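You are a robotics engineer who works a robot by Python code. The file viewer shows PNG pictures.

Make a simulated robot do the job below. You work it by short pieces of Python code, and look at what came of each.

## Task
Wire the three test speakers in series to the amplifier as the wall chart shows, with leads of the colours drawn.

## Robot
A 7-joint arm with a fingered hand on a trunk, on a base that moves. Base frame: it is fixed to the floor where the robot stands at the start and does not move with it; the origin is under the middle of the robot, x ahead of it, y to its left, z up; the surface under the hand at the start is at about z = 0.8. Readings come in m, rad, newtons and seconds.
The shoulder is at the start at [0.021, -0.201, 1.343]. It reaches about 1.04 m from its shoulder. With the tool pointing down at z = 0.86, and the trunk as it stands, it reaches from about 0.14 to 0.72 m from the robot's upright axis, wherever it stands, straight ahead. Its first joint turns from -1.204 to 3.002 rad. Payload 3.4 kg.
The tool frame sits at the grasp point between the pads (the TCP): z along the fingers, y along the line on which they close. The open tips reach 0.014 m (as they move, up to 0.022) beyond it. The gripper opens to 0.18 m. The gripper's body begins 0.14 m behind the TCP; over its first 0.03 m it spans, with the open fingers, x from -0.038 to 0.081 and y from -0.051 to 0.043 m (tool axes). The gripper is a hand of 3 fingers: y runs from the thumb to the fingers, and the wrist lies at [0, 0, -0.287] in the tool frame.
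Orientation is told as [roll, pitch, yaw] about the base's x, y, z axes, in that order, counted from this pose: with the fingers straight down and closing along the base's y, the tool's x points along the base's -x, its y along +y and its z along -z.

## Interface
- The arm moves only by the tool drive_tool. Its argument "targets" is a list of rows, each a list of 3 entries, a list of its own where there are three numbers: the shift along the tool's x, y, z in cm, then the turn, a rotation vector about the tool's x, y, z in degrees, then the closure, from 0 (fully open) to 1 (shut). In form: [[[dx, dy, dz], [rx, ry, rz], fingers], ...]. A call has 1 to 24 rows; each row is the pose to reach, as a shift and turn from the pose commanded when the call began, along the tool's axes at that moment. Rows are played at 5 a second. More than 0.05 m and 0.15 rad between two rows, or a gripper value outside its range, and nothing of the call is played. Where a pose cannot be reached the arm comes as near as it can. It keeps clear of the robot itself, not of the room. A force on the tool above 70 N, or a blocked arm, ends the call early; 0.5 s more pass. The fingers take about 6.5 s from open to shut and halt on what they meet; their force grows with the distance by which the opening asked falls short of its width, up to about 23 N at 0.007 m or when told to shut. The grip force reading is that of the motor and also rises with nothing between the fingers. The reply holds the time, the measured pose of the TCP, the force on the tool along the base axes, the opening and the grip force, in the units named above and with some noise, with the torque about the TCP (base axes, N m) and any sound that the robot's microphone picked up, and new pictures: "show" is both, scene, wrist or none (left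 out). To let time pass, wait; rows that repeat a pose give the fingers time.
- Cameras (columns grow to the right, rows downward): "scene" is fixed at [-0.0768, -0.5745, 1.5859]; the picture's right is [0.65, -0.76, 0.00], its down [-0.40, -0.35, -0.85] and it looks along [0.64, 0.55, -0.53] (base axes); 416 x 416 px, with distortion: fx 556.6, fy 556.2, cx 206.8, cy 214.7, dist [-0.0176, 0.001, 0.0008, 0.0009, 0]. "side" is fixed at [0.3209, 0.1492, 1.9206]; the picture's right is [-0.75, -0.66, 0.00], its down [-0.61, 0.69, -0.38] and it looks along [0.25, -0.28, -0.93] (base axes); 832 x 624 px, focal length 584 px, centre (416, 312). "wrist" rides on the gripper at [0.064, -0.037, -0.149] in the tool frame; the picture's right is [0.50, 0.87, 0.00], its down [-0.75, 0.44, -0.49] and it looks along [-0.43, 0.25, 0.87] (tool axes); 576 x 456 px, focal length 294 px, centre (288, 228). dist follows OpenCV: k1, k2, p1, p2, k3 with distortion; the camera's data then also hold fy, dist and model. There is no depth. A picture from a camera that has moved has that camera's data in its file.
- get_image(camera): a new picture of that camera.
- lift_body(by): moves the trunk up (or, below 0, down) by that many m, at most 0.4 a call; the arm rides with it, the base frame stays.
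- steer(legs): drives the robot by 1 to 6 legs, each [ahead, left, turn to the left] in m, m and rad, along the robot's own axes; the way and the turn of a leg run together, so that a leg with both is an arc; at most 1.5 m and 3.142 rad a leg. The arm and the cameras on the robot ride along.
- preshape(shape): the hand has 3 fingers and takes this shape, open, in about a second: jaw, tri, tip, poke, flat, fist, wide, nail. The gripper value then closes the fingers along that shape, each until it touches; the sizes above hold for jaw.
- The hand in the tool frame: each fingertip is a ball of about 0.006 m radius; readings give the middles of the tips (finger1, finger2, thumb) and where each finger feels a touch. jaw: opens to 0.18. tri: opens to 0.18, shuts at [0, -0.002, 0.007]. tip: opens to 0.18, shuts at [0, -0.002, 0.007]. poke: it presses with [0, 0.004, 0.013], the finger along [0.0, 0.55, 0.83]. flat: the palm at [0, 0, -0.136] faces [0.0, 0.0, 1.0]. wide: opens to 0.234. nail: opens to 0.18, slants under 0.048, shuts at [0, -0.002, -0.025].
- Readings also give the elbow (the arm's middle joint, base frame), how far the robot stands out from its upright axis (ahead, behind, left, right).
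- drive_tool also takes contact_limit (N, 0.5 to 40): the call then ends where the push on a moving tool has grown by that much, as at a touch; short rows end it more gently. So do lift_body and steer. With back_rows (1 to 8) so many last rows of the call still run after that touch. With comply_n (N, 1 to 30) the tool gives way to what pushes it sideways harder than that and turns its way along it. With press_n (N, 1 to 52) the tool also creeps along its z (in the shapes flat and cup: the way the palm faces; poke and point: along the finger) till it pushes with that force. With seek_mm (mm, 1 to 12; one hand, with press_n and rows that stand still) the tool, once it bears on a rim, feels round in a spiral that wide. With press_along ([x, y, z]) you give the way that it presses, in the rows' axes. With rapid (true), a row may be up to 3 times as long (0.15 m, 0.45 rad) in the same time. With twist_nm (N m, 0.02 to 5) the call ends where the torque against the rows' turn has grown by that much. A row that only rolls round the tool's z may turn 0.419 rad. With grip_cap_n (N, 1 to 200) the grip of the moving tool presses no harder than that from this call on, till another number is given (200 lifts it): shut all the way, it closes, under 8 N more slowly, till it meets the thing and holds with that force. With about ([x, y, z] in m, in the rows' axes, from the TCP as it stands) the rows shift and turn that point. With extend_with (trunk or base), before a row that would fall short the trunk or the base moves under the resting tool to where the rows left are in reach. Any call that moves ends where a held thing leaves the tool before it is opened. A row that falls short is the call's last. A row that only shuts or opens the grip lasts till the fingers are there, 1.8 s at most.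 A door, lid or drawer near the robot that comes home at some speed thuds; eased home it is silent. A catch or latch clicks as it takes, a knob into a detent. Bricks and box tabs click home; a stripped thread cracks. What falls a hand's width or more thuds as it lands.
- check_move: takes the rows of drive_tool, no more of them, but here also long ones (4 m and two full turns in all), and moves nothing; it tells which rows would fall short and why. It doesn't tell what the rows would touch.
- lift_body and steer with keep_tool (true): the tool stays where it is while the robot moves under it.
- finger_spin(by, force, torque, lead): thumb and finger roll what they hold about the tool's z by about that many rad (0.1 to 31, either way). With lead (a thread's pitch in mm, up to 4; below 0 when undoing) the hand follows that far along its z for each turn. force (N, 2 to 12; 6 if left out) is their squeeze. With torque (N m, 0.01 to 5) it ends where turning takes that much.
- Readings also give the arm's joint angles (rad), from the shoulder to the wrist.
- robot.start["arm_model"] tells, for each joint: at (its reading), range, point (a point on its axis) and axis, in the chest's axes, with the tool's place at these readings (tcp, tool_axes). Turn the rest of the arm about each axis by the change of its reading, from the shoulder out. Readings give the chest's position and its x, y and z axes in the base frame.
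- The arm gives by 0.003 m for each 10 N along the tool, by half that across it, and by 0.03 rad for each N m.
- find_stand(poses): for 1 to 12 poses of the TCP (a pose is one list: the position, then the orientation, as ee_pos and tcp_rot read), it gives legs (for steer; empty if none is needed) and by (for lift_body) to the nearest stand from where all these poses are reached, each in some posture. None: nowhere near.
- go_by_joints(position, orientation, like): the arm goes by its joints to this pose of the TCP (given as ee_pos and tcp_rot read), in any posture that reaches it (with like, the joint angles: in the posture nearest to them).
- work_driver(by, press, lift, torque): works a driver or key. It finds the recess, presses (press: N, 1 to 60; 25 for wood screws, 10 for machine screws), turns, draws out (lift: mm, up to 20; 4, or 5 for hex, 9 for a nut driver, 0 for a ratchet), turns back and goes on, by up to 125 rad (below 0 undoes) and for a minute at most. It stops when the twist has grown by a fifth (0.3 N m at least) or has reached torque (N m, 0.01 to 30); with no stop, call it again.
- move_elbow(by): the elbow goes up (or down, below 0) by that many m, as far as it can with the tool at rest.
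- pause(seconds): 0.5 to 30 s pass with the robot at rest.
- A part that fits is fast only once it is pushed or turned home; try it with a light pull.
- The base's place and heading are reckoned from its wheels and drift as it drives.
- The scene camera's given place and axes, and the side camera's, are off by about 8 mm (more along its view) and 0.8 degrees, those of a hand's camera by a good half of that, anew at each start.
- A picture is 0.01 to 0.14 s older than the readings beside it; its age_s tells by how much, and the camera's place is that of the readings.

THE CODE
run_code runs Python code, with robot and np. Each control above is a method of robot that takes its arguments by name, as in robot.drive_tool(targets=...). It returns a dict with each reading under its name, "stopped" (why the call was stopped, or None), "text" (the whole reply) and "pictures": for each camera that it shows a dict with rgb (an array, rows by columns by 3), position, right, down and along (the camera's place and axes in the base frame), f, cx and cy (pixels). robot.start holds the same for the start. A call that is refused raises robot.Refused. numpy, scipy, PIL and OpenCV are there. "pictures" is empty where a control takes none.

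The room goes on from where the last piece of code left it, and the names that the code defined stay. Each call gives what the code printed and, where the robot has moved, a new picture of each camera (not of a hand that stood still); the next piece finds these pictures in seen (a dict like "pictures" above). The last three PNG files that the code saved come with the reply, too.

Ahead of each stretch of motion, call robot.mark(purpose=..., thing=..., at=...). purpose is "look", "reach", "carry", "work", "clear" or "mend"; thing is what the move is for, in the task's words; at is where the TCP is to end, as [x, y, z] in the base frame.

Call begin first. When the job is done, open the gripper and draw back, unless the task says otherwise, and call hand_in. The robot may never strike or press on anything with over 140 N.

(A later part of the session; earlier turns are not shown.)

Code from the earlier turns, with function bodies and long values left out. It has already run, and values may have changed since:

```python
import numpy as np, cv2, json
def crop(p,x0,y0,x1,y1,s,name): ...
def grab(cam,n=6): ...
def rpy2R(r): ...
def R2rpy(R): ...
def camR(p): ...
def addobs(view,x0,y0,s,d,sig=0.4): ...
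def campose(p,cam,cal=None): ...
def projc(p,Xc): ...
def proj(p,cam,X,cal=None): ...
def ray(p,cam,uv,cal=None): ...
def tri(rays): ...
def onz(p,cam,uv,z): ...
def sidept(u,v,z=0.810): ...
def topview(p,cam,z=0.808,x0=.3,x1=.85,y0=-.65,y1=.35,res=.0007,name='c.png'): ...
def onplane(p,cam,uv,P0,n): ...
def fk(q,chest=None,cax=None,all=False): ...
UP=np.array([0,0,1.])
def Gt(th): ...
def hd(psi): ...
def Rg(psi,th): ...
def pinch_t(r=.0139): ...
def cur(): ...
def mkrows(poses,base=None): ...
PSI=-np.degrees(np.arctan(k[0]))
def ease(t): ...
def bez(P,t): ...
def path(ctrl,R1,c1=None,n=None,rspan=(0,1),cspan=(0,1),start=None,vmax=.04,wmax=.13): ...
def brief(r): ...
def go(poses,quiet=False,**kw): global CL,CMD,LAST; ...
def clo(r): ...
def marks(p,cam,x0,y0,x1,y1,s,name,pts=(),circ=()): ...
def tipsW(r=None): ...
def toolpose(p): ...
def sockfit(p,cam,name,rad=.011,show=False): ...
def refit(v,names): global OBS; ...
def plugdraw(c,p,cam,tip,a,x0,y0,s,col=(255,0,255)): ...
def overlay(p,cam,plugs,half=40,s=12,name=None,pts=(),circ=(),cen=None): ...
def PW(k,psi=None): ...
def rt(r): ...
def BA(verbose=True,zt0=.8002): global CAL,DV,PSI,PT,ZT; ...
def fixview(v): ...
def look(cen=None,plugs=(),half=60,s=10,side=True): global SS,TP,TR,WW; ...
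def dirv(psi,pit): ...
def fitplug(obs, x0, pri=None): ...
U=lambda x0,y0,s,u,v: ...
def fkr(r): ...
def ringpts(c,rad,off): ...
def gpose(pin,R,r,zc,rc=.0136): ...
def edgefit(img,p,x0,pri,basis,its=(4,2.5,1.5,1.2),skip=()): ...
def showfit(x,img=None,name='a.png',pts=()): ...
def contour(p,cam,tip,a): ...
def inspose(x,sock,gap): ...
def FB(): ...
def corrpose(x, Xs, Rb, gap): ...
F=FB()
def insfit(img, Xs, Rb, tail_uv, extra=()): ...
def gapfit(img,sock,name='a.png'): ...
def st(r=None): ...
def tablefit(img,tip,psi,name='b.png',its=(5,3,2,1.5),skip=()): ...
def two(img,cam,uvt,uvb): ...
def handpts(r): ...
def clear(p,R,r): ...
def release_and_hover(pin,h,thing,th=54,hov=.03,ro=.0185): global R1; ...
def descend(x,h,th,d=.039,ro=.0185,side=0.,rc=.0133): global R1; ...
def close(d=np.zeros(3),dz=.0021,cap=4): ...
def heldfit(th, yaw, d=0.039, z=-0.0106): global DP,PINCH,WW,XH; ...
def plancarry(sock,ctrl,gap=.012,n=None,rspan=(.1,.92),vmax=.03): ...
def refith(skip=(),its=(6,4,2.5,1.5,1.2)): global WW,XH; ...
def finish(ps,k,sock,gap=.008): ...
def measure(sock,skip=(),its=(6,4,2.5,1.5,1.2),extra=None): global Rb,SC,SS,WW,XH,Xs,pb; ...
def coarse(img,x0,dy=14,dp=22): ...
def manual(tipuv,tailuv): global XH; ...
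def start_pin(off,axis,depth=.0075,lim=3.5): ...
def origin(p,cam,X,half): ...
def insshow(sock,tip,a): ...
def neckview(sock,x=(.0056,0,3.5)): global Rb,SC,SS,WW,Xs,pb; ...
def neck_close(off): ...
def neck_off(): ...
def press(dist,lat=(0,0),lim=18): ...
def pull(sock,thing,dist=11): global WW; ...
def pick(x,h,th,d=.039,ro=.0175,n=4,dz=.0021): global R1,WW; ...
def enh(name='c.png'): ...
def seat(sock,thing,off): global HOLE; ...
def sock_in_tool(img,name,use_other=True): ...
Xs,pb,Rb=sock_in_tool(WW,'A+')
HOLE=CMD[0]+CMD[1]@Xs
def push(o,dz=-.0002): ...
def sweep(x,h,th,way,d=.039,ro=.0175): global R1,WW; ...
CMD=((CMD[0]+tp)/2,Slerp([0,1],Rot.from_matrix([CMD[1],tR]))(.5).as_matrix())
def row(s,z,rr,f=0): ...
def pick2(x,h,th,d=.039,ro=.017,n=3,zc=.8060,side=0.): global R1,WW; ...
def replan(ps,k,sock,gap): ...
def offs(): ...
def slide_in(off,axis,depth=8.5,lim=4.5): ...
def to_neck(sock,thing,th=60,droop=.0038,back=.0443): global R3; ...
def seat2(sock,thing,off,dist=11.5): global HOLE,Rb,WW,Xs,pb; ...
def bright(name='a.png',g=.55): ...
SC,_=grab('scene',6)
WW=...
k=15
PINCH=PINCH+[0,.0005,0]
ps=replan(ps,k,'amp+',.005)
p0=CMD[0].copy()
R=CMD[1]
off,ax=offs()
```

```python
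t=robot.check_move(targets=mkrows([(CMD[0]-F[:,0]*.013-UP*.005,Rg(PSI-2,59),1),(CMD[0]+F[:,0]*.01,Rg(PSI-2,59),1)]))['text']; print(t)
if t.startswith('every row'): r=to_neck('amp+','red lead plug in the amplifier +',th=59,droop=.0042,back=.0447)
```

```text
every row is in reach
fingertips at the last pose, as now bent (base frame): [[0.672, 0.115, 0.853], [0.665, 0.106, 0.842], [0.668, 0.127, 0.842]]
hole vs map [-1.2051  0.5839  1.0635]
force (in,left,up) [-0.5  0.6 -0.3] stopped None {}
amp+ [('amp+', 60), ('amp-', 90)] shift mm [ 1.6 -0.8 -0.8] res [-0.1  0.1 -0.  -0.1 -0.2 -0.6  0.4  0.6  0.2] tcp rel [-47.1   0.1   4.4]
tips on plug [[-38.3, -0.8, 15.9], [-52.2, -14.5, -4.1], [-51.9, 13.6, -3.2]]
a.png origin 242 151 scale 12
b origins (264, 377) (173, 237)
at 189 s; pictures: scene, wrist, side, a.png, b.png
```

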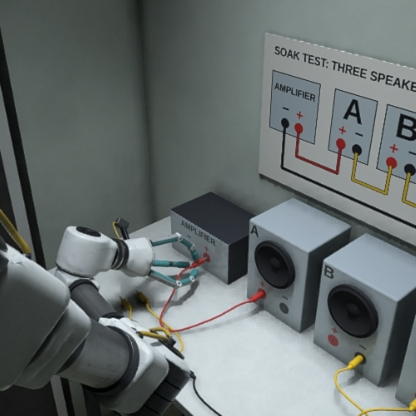

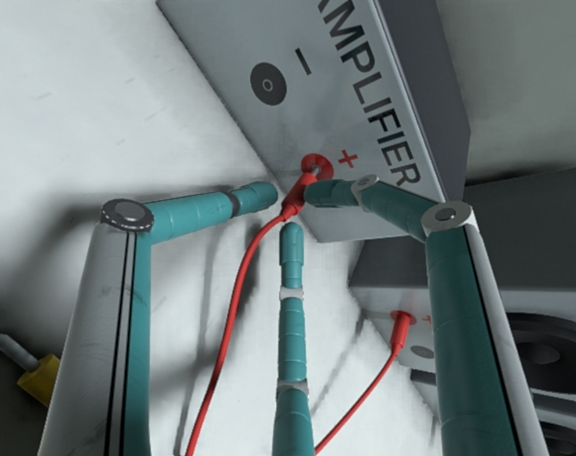

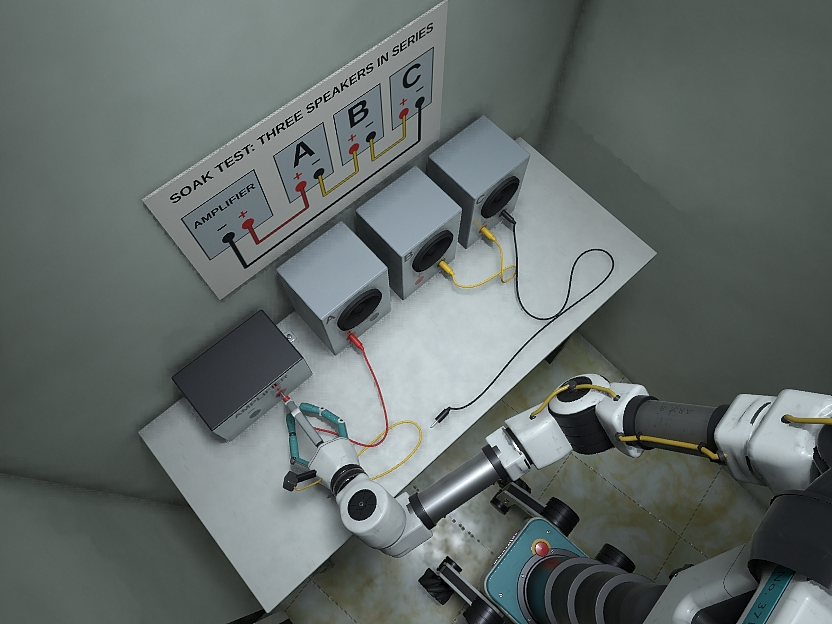

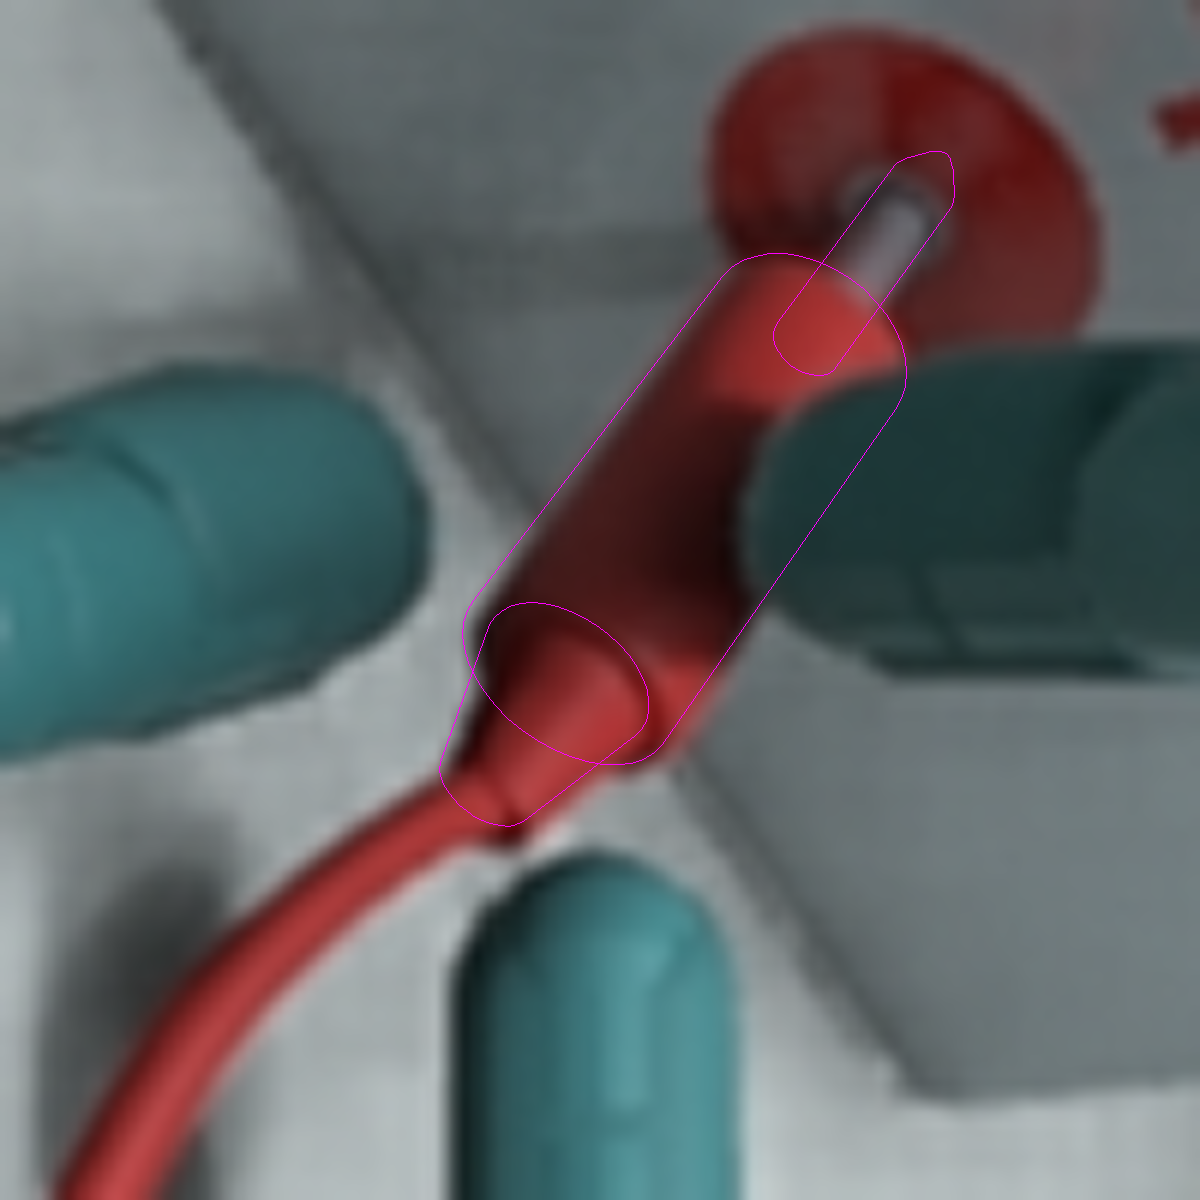

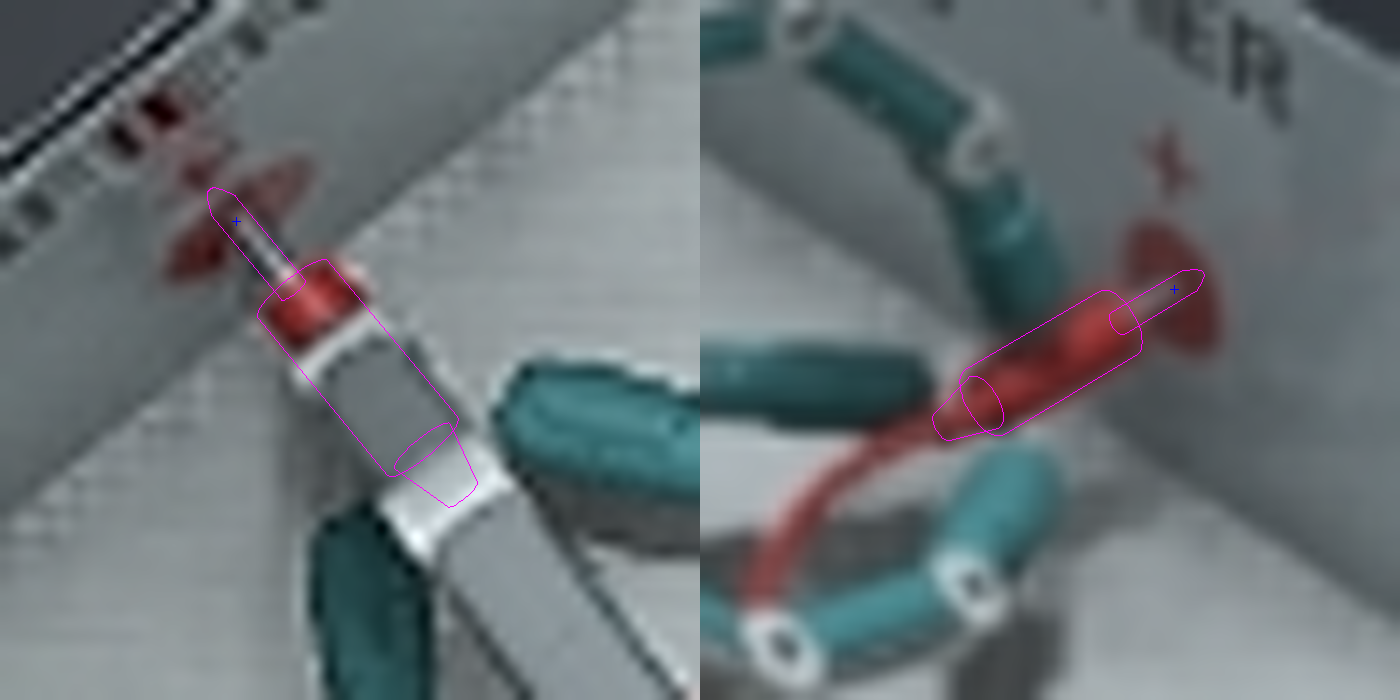

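```python
x,res,tip,a=insfit(WW,Xs,Rb,U(242,151,12,486,797),[('front',U(242,151,12,848,283),1),((SC,'scene'),U(173,237,14,245,427),.8)])
off=F.T@Rb@(tip-a*.0498-pinch_t(.011))*1000
print(x,res.round(1),off)
r=seat2('amp+','red lead plug in the amplifier +',off)
```

```text
[0.0057 0.6175 3.23  ] [ 0.  -0.1  0.2  0.3 -0.1  0.2  0.   0.2] [-0.0906 -0.4384  1.4883]
force (in,left,up) [-0.2 -0.2  0.7] stopped None {}
0.0038 4.9 [[0.0036, 0.0024, 0.0057], [-0.0076, 0.0048, 0.0065], [0.0004, -0.0061, 0.0062]] [None, [-0.0059, 0.0018, 0.0086], None]
amp+ [('amp+', 76), ('amp-', 90)] shift mm [ 1.3 -1.  -0.5] res [-0.4  0.1  0.2 -0.  -0.3 -0.6  0.2  0.9 -0.1] tcp rel [-48.5  -0.    4.8]
tips on plug [[-46.5, -0.6, 8.1], [-51.0, -8.1, 0.7], [-49.9, 5.3, 2.0]]
a.png origin 242 151 scale 12
b origins (264, 377) (173, 237)
at 191 s; pictures: scene, wrist, side, a.png, b.png
```

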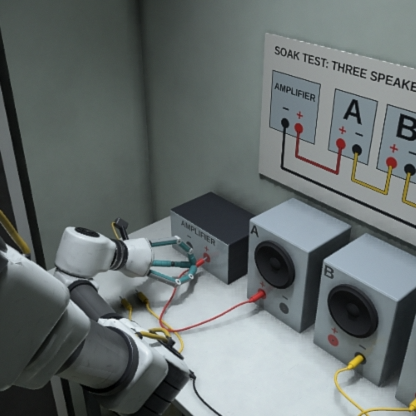

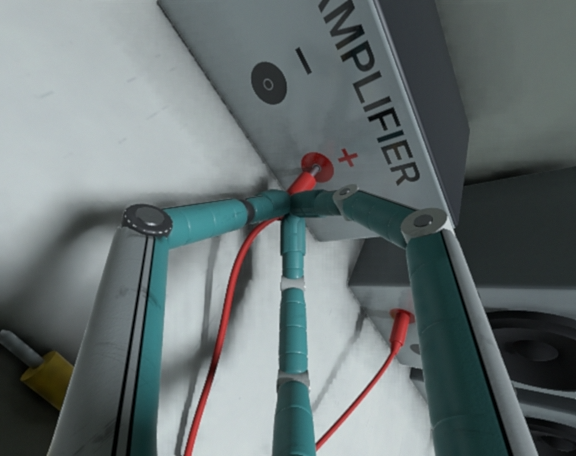

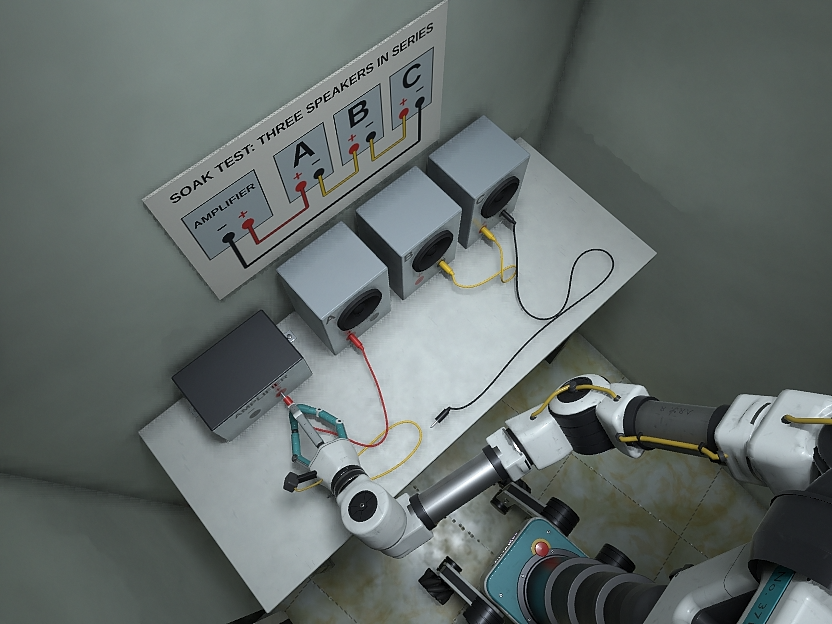

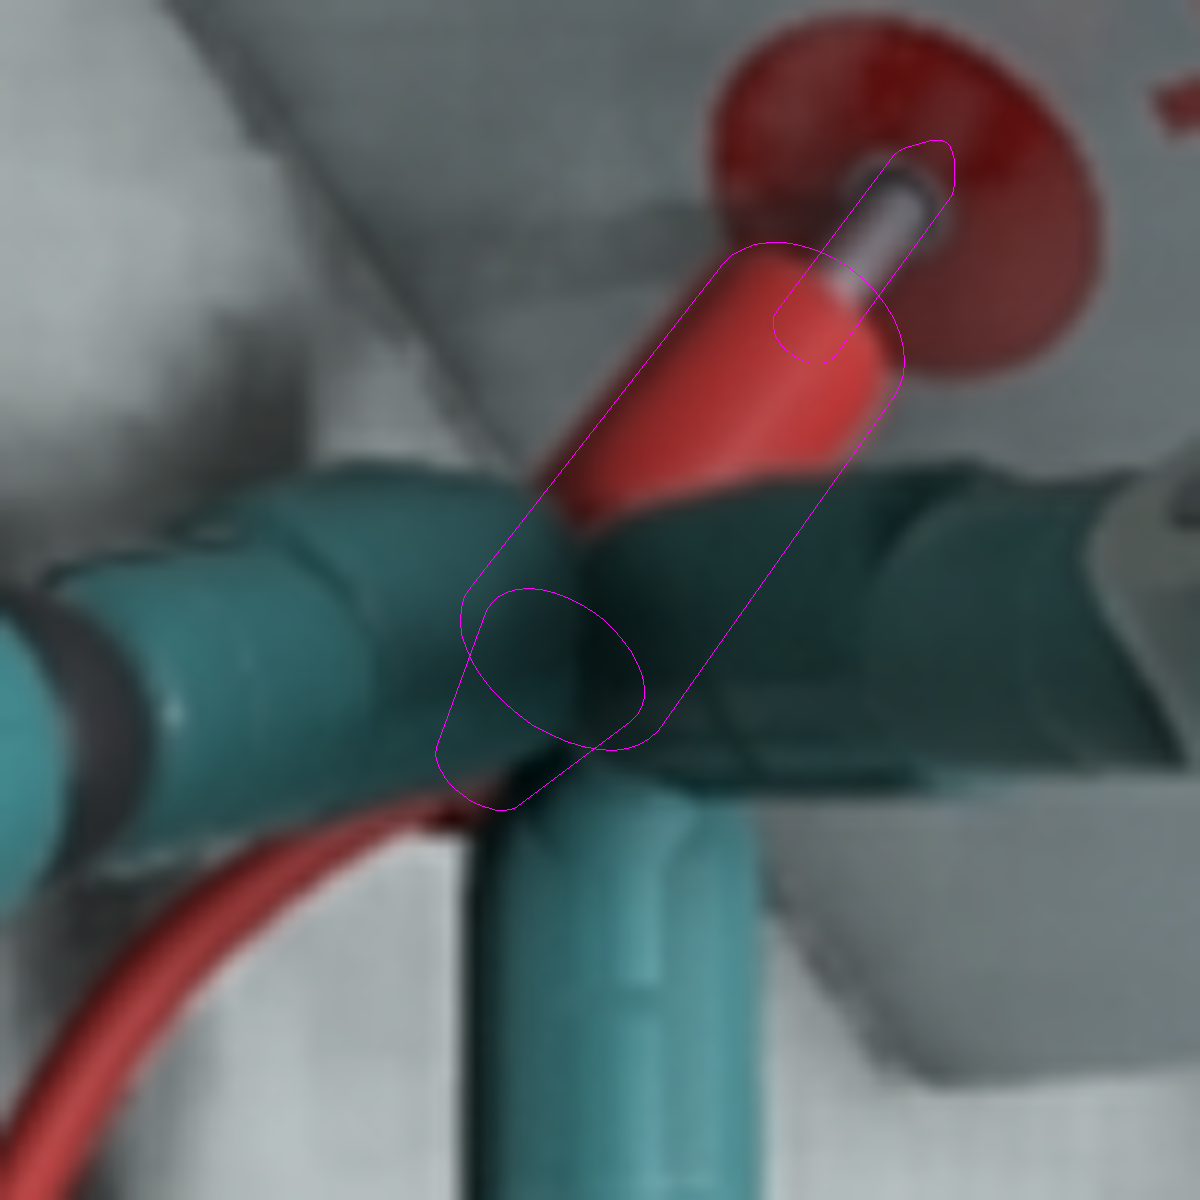

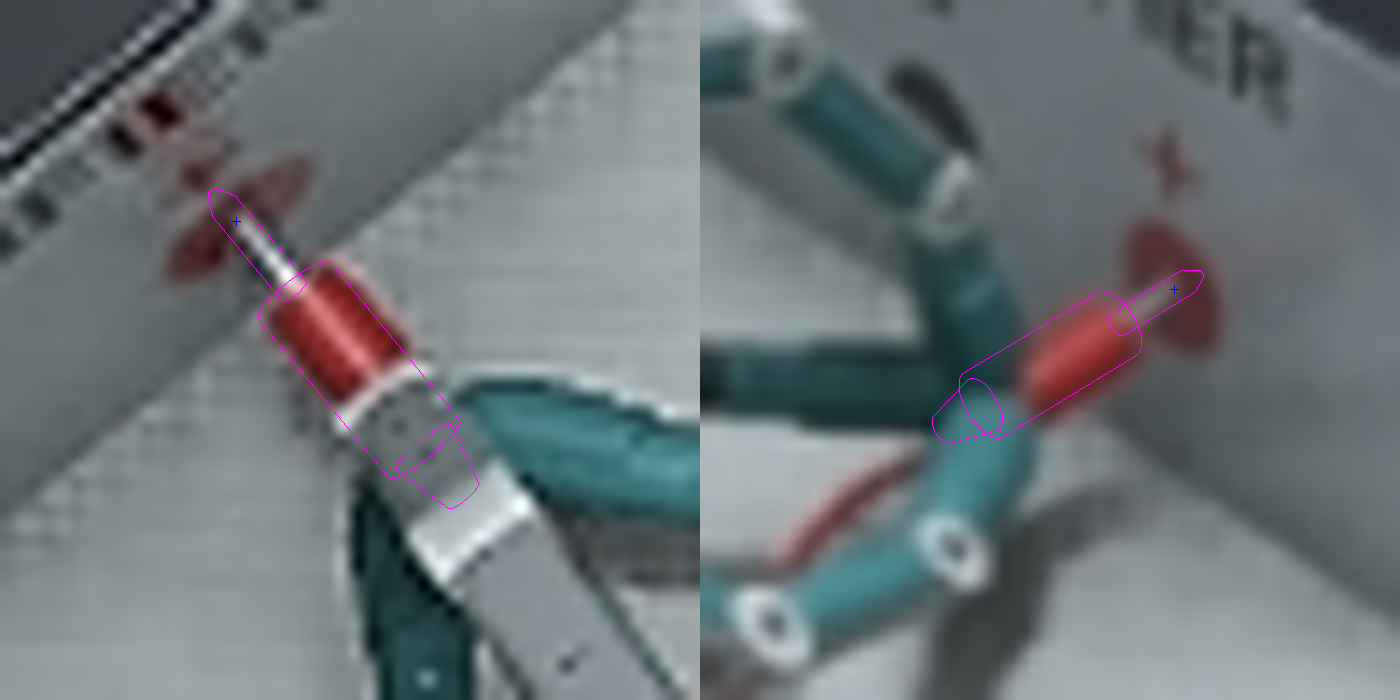

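```python
hole=CMD[0]+CMD[1]@Xs; p0,Ra=CMD[0].copy(),CMD[1]
Rn=Rg(PSI-2,66); p3=hole-F[:,0]*.0448-UP*.0055-F[:,1]*.0004-Rn@pinch_t(.011)
t=robot.check_move(targets=mkrows([(p3,Rn,1),(p3+F[:,0]*.022+UP*.004,Rn,1)]))['text']; print(t)
P,Rr=handpts(.0158); print('lowest',((p3+P@Rn.T)[:,2]-Rr).min())
if t.startswith('every row'):
    R3=Rn; c=clo(.0152)
    robot.mark(purpose='mend',thing='red lead plug in the amplifier +, take its neck lower',at=p3.tolist())
    r=go([(p0,Ra,c)]+path([p3],R3,c,n=4,start=(p0,Ra,c)),grip_cap_n=5); st(); neckview('amp+',x=(.0055,.6,3.3))
```

```text
every row is in reach
fingertips at the last pose, as now bent (base frame): [[0.668, 0.116, 0.848], [0.664, 0.109, 0.841], [0.666, 0.122, 0.841]]
lowest 0.820890092002697
{'stopped': None, 'clock': 193.5, 'ee_pos': [0.6385, 0.1199, 0.8425], 'tcp_rot': [0.843, 0.912, -2.337], 'contact_force': [0.8, -0.2, -0.6], 'torque': [0.01, 0.02, -0.03], 'gripper_width': 0.0185, 'gripper_force': 0.1, 'fingertips': [[0.014, 0.0078, 0.0071], [-0.014, 0.0078, 0.0069], [-0.0003, -0.0151, 0.0077]], 'joint angles': [0.599, -0.014, -1.497, 1.168, -0.578, -1.344, 2.827], 'elbow': [0.2372, -0.163, 1.0253], "joints allow a turn about the tool's z of": [0.349, -6.283], 'robot x, y, heading': [-0.0005, 0.0007, 0.0]}
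meas-cmd mm [-1.0499  0.352   0.6937] deg [-0.0218  0.0345 -0.042 ]
force (in,left,up) [ 0.8 -0.1 -0.6] stopped None {}
amp+ [('amp+', 63), ('amp-', 90)] shift mm [ 1.7 -0.6 -0.3] res [-0.5  0.1  0.3  0.  -0.3 -0.5  0.   0.8  0. ] tcp rel [-48.5  -0.5   2.9]
tips on plug [[-40.1, -0.3, 16.6], [-52.0, -13.9, -4.8], [-49.9, 12.7, -4.9]]
a.png origin 242 151 scale 12
b origins (264, 377) (173, 237)
at 194 s; pictures: scene, wrist, side, a.png, b.png
```

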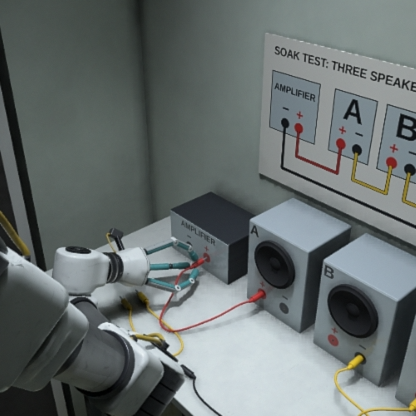

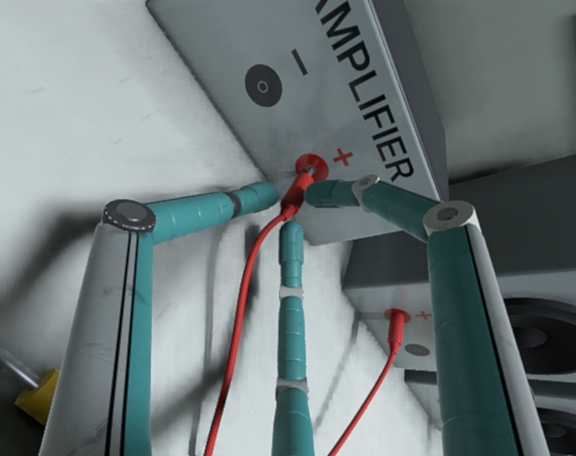

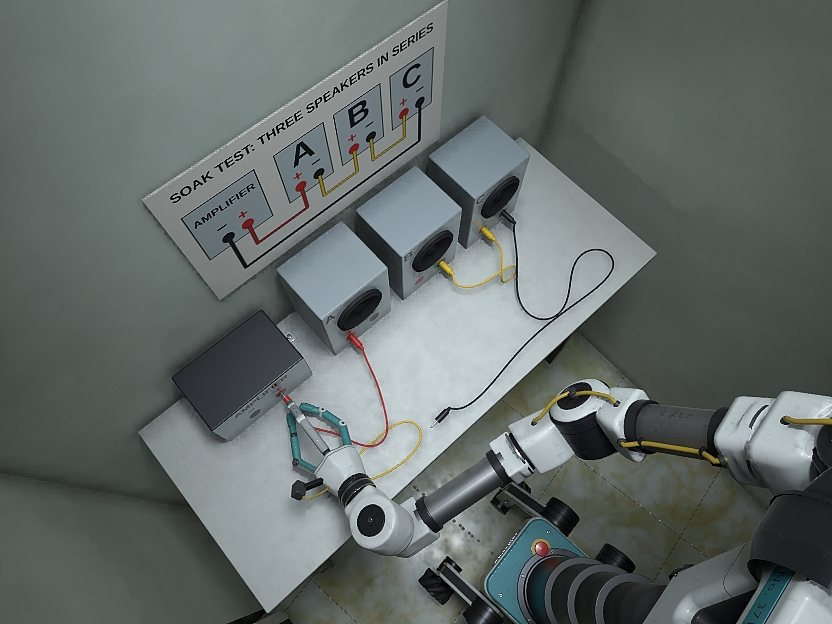

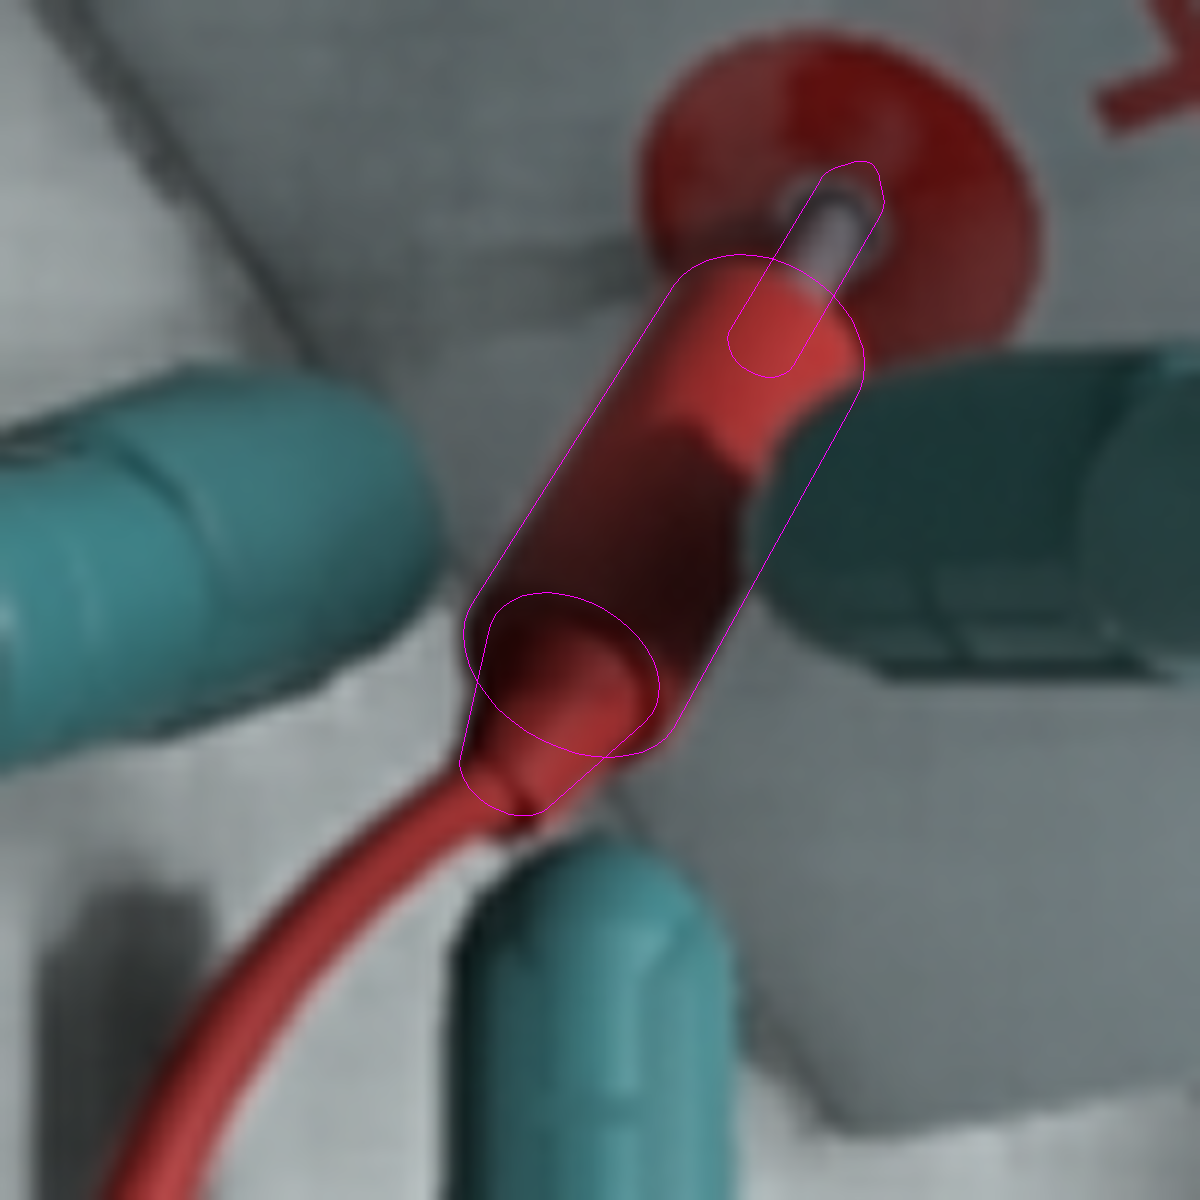

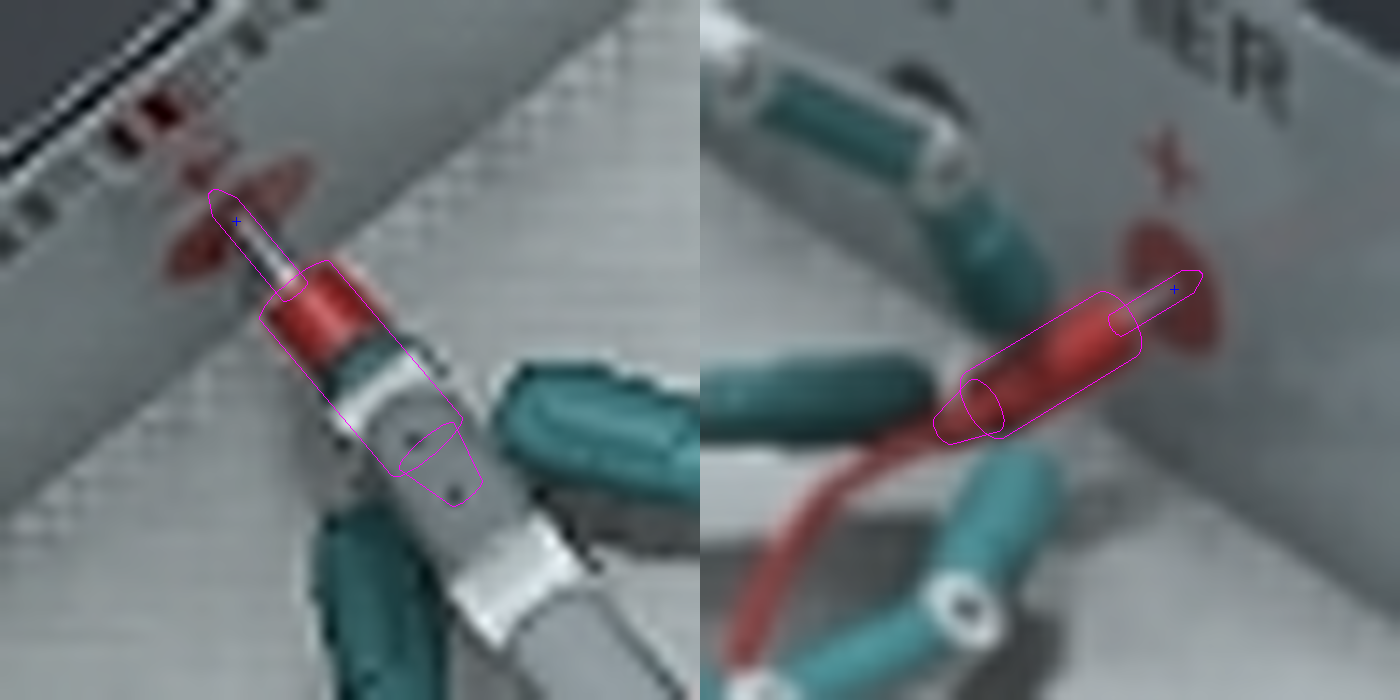

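```python
x,res,tip,a=insfit(WW,Xs,Rb,U(242,151,12,497,790),[('front',U(242,151,12,806,285),1),((SC,'scene'),U(173,237,14,243,432),.8)])
off=F.T@Rb@(tip-a*.0498-pinch_t(.011))*1000
print(x,res.round(1),off)
r=seat2('amp+','red lead plug in the amplifier +',off-[0,0,.8],dist=12)
```

```text
[0.005  0.9923 4.0038] [ 0.1 -0.1 -0.6 -0.1 -0.   0.3  0.1  0.3] [-0.3289 -0.1208  1.8907]
force (in,left,up) [-0.8  0.2  0.3] stopped None {}
0.0052 4.1 [[0.0086, 0.0052, 0.0067], [-0.0081, 0.0048, 0.0079], [0.0003, -0.0086, 0.0071]] [[0.0044, 0.002, 0.0092], [-0.0052, 0.0014, 0.0079], [-0.0002, -0.0038, 0.0087]]
amp+ [('amp+', 74), ('amp-', 90)] shift mm [ 1.6 -0.4 -0.5] res [-0.3  0.1  0.2 -0.1 -0.3 -1.   0.3  0.9  0.3] tcp rel [-49.   -0.6   2.6]
tips on plug [[-43.8, -1.2, 11.4], [-49.8, -9.0, -2.1], [-49.7, 6.8, -1.3]]
a.png origin 242 151 scale 12
b origins (264, 377) (173, 237)
at 195 s; pictures: scene, wrist, side, a.png, b.png
```

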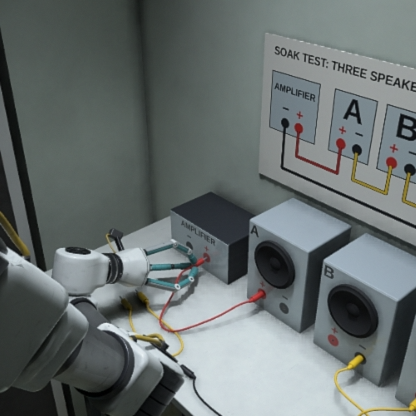

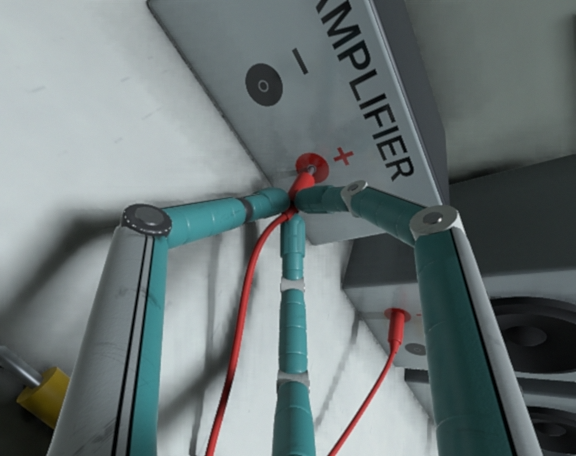

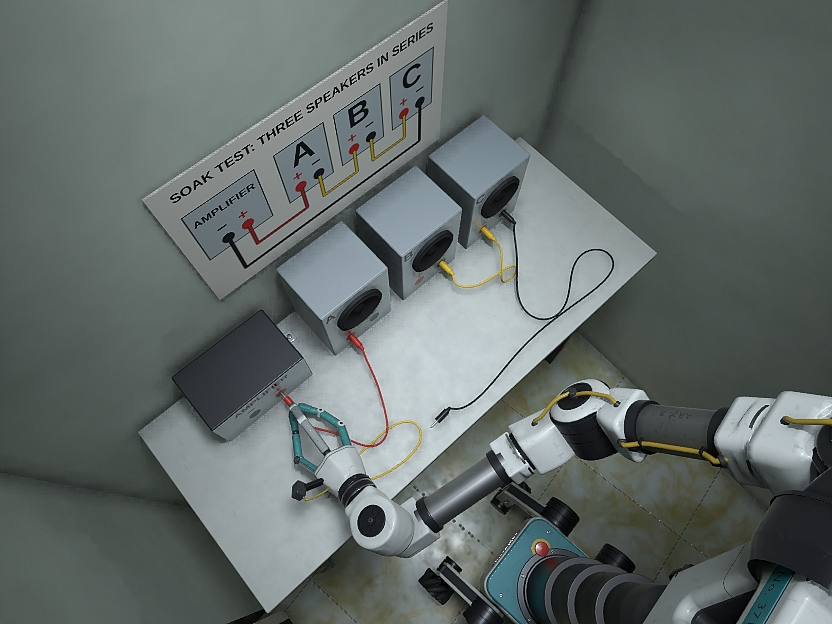

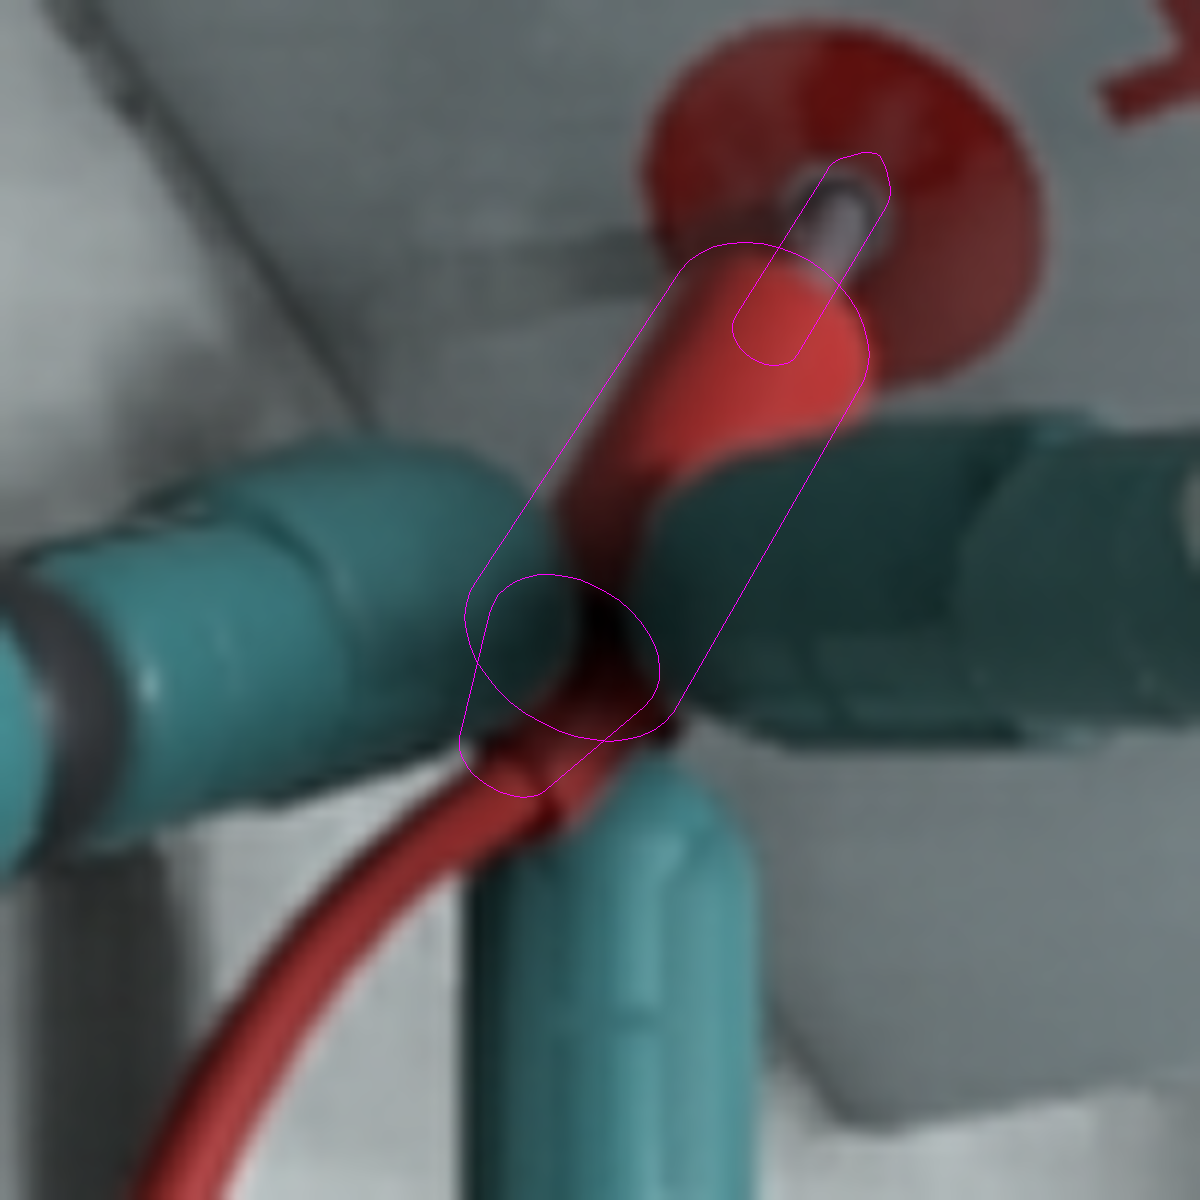

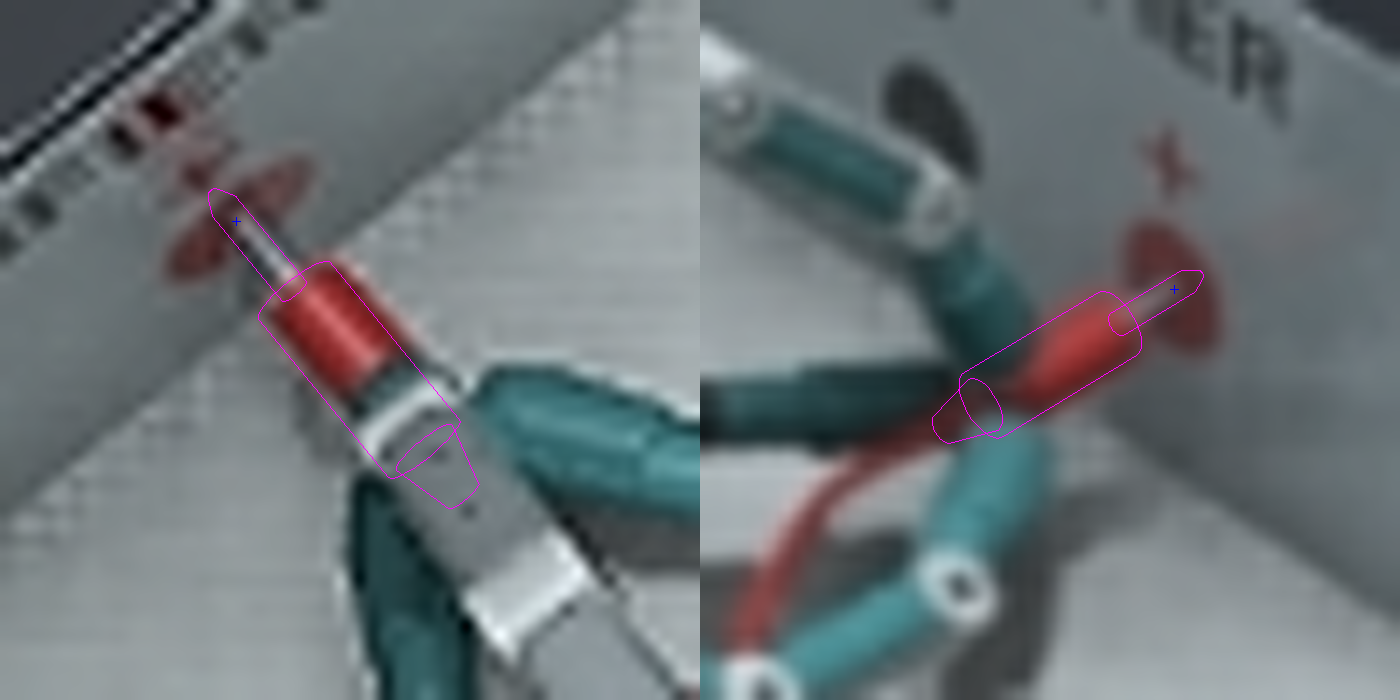

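```python
def gripok(r):
    t=r.get('touch'); ft=np.array(r['fingertips']); return bool(t and t[1] and t[2]) and np.linalg.norm(ft[0,:2])>.0062
def home(sock,dist=12,dz=-.0008):
    global HOLE,WW
    HOLE=CMD[0]+CMD[1]@Xs; o=neck_off(); print('neck off',o*1000)
    if abs(o[1])>.0045 or abs(o[2]-.0035)>.003: neckview(sock); return None
    r=push(o,dz); f=F.T@np.array(r['contact_force'])
    if r['stopped'] or not gripok(r) or np.hypot(f[1],f[2])>4: neckview(sock); return None
    r=press(dist); WW,_=grab('wrist',4); gapfit(WW,sock); return r
def seat2(sock,thing,off,dist=12):
    global WW,Xs,pb,Rb
    p3=CMD[0]+F@(np.array(off)-[.3,0,2.2])/1000
    robot.mark(purpose='work',thing=thing+', press it home',at=(p3+F@np.array([.021,0,.003])).tolist())
    r=go([(p3,R3,clo(.0145))]+[(p3,R3,1)]*3,grip_cap_n=5,quiet=True,show='none'); st(); print(r['gripper_width'],r['gripper_force'],r['fingertips'],r.get('touch'))
    if not gripok(r): neckview(sock); return None
    WW,_=grab('wrist',3); Xs,pb,Rb=sock_in_tool(WW,sock); return home(sock,dist)
r=home('amp+',12)
```

```text
neck off [43.938   1.1681  4.4511]
force (in,left,up) [-4.1 -0.6 -0.3] stopped None {}
[[0.0058, 0.004, 0.0057], [-0.0081, 0.0048, 0.0079], [0.0001, -0.0072, 0.007]] [[0.003, 0.0025, 0.0076], [-0.0061, 0.0029, 0.0072], [-0.0003, -0.0037, 0.0078]]
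{'stopped': None, 'clock': 198.8, 'ee_pos': [0.653, 0.1206, 0.8457], 'tcp_rot': [0.839, 0.91, -2.339], 'contact_force': [-13.9, 2.2, 0.9], 'torque': [-0.01, 0.07, 0.0], 'gripper_width': 0.0049, 'gripper_force': 5.1, 'fingertips': [[0.0058, 0.004, 0.0057], [-0.0087, 0.0062, 0.0076], [0.0001, -0.0072, 0.007]], 'touch': [[0.0015, 0.0029, 0.008], [-0.0061, 0.003, 0.0095], [-0.0013, -0.0042, 0.0089]], 'joint angles': [0.614, -0.026, -1.478, 1.133, -0.565, -1.312, 2.817], 'elbow': [0.2418, -0.1587, 1.0304], "joints allow a turn about the tool's z of": [0.349, -6.283], 'robot x, y, heading': [-0.0005, 0.0007, 0.0], 'heard': 'snap'}
meas-cmd mm [-6.9045  2.3819  0.5519] deg [-0.0069  0.2152  0.0246]
force (in,left,up) [-14.1   0.6   0.9] stopped None {'heard': 'snap'}
amp+ disc r 0.01188 inl 52 vs map [ 0.1  0.8 -0.6] gap mm -0.9 [-1.4 -0.7 -0.7 -0.7 -0.5 -0.8 -0.6 -0.7 -0.8 -0.9  6.7]
at 199 s; pictures: scene, wrist, side, a.png
```

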